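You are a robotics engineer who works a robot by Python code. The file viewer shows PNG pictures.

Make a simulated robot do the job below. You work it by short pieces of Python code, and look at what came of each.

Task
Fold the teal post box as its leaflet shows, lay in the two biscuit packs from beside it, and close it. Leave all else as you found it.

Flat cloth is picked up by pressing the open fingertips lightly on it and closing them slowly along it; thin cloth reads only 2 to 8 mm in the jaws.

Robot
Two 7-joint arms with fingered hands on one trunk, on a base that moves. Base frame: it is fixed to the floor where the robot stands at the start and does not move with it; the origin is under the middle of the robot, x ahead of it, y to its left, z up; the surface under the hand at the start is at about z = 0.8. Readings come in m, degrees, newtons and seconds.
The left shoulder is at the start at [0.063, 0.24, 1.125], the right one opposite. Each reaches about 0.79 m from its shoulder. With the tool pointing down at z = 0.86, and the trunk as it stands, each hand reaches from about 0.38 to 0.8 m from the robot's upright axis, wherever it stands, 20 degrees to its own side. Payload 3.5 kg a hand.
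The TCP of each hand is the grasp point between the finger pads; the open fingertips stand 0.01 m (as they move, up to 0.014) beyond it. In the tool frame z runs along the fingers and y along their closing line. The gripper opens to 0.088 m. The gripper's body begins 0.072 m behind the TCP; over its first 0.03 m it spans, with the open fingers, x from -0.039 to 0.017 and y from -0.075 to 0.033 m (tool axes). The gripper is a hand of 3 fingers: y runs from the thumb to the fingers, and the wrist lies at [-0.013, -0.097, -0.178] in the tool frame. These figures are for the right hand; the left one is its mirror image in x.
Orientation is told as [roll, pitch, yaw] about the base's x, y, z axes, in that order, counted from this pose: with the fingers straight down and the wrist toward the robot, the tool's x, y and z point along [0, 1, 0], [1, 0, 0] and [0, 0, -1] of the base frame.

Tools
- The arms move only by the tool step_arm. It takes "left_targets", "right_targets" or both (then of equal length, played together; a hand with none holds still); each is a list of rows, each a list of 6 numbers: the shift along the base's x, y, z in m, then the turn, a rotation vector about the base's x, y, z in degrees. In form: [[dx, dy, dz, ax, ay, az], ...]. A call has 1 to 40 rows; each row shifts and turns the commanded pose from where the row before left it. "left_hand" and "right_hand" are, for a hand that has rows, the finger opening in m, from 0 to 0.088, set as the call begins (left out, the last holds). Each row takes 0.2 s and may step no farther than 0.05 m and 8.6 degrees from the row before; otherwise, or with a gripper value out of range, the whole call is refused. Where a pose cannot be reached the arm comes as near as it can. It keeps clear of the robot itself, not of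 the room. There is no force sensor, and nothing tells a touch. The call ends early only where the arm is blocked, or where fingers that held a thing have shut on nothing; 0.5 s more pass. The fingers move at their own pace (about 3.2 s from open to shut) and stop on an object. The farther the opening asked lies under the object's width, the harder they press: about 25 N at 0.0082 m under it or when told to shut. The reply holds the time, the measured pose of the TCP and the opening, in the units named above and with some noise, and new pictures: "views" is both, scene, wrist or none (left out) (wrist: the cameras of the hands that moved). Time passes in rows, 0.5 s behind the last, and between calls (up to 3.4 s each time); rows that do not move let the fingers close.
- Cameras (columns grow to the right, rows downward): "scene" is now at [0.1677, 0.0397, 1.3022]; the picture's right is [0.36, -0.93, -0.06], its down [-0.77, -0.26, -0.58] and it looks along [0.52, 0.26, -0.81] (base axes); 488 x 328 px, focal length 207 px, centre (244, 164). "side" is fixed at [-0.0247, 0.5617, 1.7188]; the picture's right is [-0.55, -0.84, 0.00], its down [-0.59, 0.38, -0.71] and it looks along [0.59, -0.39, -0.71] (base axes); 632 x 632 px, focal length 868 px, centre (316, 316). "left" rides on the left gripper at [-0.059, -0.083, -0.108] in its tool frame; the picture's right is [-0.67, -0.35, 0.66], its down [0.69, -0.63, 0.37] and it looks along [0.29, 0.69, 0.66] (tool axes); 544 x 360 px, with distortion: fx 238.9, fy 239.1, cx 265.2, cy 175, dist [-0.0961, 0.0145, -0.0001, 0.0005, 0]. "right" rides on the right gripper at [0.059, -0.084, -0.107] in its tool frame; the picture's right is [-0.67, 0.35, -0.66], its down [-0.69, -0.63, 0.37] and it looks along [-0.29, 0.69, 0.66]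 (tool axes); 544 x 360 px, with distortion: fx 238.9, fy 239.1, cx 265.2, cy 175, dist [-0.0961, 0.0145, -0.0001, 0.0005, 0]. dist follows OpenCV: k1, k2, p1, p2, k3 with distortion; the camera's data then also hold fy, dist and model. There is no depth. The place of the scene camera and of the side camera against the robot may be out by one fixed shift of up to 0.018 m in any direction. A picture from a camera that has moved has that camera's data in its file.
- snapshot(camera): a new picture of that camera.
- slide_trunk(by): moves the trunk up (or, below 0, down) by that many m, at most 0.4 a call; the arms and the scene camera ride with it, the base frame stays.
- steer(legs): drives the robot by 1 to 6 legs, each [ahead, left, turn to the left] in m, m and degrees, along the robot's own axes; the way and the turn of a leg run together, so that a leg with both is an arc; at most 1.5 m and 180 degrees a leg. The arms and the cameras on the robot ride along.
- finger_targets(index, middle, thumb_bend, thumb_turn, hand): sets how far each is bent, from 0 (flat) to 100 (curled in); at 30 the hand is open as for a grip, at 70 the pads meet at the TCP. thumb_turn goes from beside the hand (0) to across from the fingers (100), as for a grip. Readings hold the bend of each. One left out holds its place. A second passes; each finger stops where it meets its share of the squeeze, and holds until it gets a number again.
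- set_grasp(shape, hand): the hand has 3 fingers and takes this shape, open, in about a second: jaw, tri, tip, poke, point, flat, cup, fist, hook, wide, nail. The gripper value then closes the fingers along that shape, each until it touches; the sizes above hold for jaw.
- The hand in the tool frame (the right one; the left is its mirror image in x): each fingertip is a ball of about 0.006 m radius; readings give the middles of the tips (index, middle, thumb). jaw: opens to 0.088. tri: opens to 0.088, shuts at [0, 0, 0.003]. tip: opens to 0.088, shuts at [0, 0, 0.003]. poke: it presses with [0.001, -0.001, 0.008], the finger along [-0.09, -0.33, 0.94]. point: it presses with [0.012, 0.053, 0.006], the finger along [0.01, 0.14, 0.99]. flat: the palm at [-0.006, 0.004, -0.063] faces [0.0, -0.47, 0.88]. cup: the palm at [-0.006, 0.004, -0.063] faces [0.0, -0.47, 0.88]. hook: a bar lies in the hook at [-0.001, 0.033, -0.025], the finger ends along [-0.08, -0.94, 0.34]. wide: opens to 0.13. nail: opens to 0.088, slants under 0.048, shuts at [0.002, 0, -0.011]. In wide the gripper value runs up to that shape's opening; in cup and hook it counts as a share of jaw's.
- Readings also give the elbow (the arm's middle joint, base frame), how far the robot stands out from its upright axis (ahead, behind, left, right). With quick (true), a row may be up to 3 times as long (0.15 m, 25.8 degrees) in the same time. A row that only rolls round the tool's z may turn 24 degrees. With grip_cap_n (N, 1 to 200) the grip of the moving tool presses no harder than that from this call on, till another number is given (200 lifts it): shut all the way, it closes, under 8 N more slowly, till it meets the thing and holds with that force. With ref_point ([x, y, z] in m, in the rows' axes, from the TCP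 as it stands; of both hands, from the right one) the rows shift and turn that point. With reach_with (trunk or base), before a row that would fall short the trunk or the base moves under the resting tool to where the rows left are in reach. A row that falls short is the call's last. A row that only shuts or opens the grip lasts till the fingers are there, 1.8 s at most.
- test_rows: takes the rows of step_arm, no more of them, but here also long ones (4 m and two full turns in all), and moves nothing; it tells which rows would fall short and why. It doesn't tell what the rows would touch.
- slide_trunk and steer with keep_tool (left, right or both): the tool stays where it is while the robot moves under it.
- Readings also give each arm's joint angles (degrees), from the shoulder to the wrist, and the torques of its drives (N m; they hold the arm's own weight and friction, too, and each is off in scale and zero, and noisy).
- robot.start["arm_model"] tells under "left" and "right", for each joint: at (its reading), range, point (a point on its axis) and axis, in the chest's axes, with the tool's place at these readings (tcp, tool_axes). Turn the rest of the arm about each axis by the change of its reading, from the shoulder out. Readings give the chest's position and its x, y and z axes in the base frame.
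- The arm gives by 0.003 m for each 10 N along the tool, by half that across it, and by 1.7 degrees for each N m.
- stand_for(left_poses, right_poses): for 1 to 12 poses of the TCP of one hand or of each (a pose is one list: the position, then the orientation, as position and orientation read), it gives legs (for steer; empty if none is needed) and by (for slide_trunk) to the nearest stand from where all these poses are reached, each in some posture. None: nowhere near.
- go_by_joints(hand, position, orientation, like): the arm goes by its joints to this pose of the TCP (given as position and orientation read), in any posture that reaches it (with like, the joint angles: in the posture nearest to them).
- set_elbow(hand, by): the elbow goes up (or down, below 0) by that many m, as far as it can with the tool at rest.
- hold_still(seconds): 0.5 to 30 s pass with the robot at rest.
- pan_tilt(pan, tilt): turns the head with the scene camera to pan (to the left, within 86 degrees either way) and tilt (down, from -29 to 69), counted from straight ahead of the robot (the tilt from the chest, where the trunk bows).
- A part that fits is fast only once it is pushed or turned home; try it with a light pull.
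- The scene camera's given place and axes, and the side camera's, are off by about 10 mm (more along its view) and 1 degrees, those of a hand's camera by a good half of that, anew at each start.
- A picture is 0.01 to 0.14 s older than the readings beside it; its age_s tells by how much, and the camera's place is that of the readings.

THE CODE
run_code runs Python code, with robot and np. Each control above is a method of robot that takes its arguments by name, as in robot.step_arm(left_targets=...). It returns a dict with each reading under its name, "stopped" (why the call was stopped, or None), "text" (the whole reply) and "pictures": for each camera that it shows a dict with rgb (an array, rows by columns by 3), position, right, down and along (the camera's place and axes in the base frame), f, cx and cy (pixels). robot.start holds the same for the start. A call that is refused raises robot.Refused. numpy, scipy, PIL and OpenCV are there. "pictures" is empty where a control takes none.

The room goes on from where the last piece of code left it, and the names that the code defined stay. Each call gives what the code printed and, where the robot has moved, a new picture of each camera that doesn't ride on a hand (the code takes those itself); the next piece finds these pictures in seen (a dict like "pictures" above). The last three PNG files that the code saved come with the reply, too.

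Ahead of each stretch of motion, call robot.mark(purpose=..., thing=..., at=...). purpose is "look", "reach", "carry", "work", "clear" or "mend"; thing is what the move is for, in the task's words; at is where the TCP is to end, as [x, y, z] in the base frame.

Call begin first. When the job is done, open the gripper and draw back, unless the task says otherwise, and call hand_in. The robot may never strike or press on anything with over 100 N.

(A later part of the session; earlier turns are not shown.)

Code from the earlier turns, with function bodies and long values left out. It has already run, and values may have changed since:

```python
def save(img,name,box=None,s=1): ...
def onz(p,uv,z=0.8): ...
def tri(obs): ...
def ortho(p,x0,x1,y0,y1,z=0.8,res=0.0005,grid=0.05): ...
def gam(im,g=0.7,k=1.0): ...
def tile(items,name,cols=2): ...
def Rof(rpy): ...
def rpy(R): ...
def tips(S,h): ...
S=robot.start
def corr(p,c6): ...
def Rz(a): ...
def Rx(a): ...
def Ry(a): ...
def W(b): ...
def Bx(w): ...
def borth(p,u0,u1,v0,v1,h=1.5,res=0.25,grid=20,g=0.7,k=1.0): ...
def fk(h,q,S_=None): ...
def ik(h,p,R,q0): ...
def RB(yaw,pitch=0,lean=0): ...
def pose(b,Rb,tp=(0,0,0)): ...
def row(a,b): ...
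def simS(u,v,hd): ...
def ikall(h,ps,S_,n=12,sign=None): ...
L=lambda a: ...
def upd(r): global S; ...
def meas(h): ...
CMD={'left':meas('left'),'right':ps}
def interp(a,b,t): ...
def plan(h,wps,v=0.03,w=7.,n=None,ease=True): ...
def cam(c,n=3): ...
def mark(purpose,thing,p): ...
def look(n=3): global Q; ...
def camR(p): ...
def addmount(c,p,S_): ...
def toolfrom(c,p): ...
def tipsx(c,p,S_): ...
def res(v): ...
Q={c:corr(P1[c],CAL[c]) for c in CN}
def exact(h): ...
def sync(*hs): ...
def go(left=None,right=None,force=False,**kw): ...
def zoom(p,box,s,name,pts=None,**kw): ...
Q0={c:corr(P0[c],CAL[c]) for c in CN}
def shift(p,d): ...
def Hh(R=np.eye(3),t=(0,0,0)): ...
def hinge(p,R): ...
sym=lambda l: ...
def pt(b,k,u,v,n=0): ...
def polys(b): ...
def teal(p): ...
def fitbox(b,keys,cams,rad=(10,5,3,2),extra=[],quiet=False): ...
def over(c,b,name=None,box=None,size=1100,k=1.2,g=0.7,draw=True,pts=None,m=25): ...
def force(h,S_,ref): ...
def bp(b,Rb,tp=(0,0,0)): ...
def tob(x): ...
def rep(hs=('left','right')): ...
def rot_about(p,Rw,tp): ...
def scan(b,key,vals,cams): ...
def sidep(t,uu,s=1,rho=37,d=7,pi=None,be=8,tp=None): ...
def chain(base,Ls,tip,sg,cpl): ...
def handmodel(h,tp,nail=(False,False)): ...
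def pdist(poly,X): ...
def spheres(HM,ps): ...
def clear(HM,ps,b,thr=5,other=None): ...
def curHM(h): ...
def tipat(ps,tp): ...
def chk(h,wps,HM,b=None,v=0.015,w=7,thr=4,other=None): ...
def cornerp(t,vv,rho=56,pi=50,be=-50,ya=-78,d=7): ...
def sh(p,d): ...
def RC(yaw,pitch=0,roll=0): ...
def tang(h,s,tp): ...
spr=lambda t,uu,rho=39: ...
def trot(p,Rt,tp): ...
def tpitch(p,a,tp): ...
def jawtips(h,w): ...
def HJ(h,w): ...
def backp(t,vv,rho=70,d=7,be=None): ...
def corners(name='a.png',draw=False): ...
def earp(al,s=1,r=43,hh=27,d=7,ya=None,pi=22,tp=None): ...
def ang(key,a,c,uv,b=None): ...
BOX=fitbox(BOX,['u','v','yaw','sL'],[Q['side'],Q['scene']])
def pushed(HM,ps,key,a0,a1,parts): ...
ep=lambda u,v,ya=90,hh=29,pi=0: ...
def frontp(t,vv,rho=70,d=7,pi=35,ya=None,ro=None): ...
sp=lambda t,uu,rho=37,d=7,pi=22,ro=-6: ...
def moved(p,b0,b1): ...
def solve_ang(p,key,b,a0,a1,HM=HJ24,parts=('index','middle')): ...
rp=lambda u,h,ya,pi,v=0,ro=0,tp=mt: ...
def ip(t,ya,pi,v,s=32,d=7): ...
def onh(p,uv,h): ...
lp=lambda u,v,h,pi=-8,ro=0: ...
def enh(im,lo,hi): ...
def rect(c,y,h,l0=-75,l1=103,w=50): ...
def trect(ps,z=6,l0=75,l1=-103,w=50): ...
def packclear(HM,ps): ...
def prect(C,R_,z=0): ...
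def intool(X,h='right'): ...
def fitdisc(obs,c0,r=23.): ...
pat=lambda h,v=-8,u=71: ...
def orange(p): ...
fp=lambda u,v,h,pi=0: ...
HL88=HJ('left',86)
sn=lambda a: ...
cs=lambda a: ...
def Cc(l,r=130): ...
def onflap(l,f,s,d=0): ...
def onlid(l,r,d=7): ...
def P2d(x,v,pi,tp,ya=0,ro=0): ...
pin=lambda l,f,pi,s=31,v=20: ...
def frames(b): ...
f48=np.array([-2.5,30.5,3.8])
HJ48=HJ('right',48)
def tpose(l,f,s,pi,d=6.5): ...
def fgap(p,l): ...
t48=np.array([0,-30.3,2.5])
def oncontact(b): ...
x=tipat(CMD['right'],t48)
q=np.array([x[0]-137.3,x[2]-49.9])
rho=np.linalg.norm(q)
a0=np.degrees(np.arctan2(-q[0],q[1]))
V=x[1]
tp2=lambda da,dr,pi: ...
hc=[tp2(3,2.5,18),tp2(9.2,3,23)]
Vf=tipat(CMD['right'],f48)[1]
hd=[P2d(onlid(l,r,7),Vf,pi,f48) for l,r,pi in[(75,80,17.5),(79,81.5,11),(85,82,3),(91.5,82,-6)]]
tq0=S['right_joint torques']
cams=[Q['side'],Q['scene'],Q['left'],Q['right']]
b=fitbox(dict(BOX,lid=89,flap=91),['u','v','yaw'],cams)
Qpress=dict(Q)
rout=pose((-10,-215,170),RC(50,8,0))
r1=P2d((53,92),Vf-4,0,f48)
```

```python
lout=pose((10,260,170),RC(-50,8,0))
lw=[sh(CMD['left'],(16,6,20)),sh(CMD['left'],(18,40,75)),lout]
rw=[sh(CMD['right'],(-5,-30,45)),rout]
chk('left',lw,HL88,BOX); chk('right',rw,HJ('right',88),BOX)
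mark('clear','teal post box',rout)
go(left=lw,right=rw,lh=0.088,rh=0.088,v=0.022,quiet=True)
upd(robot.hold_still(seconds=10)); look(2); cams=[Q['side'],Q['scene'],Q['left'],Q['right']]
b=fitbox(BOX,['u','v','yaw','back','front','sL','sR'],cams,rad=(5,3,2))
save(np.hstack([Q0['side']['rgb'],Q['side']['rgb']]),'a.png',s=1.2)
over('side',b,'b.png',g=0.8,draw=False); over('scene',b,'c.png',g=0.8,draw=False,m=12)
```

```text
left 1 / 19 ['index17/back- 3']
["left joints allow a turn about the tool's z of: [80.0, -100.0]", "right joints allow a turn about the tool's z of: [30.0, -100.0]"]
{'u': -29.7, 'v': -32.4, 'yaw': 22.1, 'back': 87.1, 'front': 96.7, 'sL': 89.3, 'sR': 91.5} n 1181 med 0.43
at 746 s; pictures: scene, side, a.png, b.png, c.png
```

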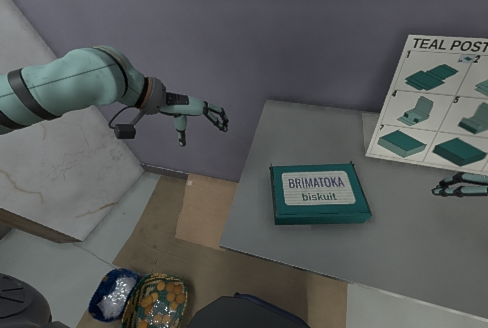

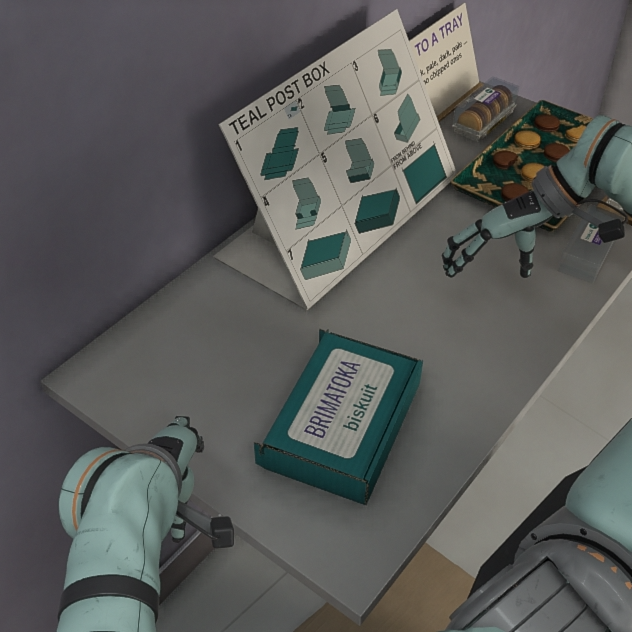

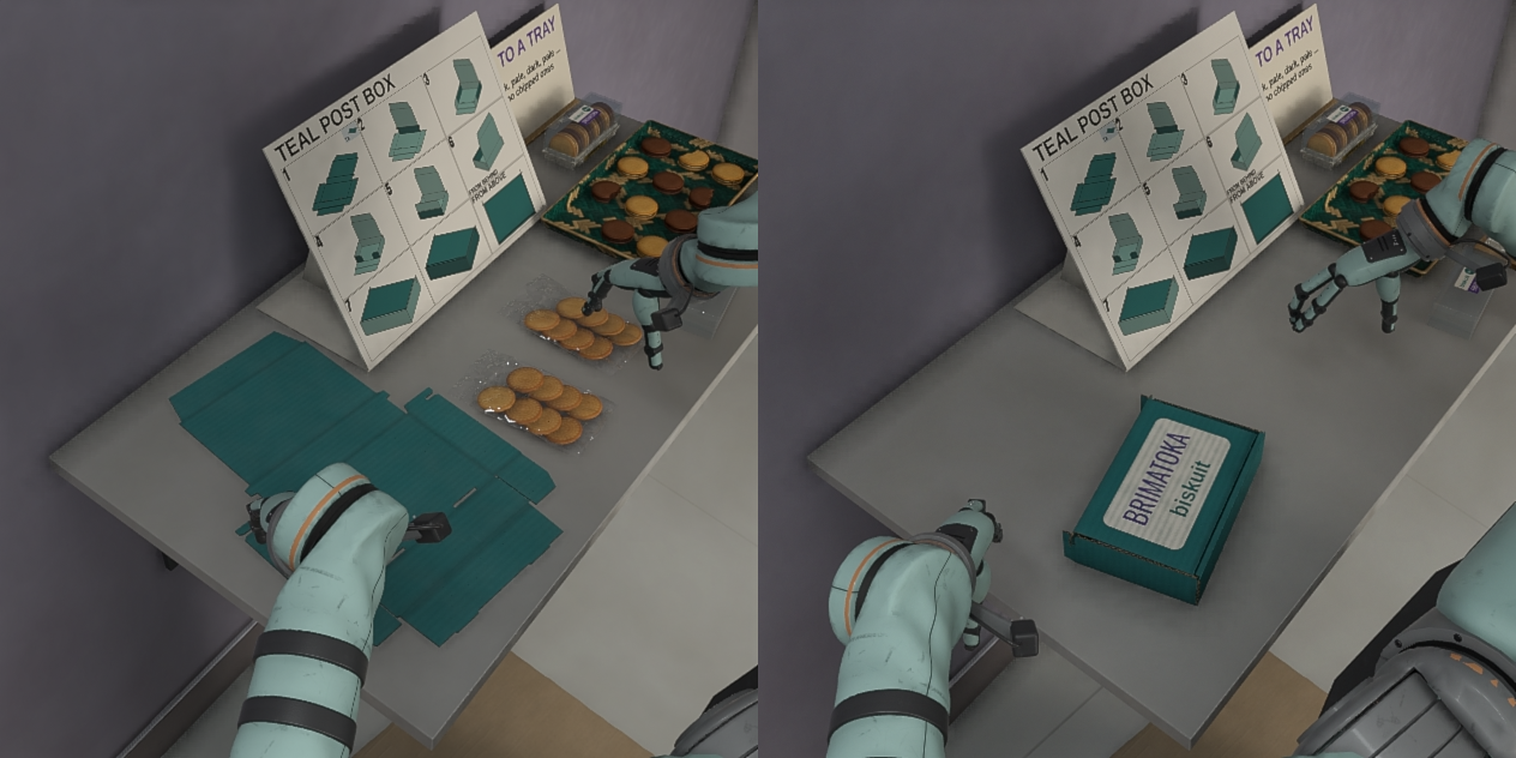

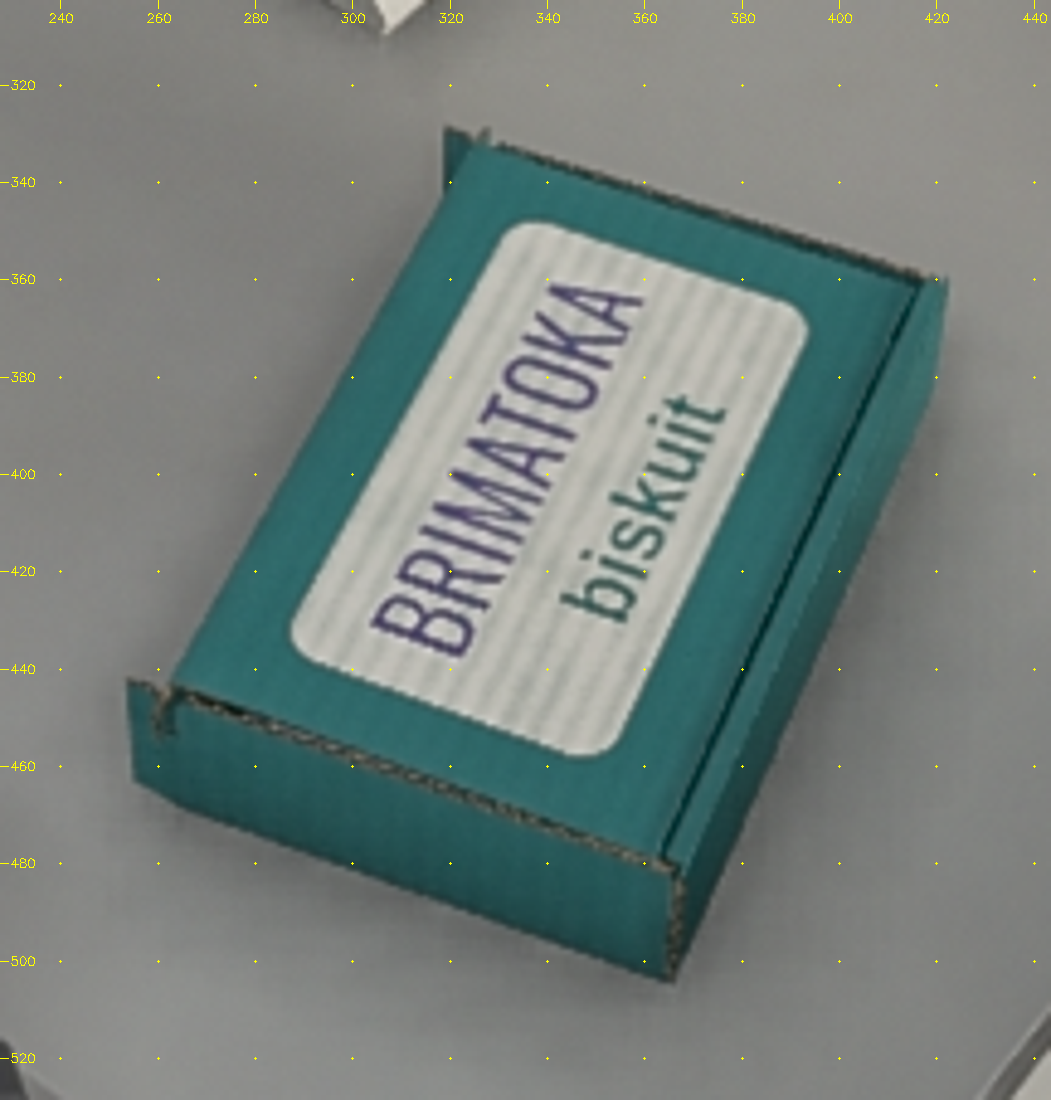

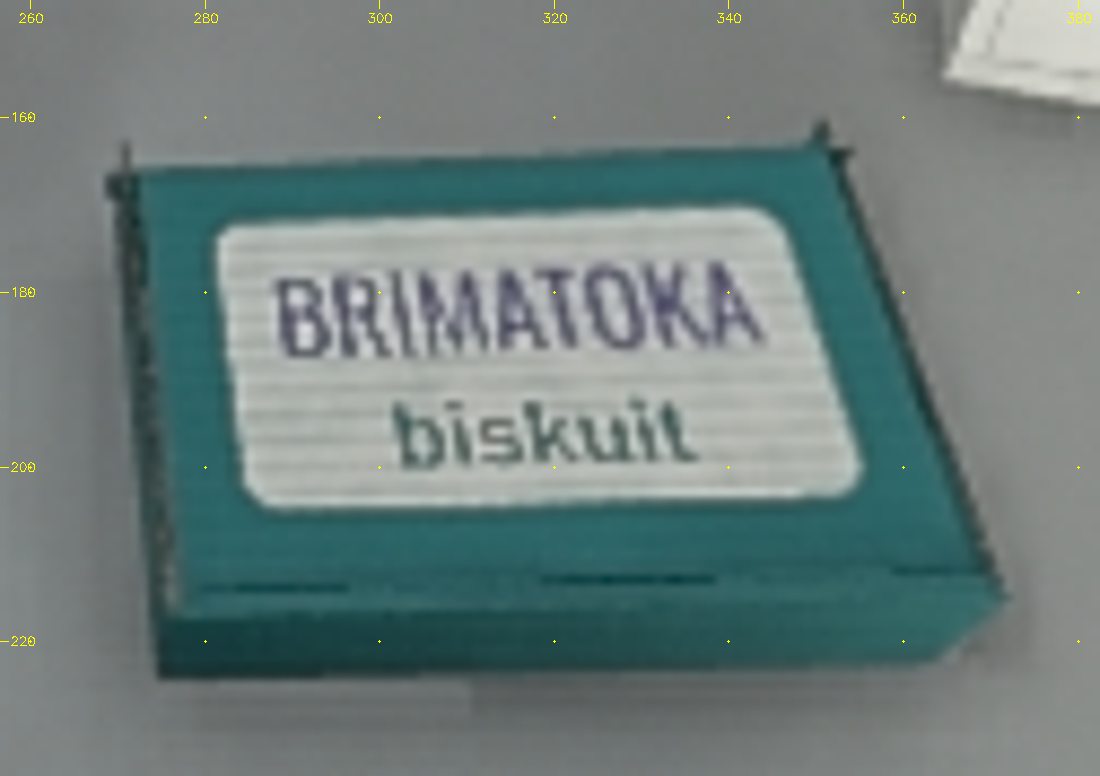

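Request:
hand_in()

```text
Handed in.
```

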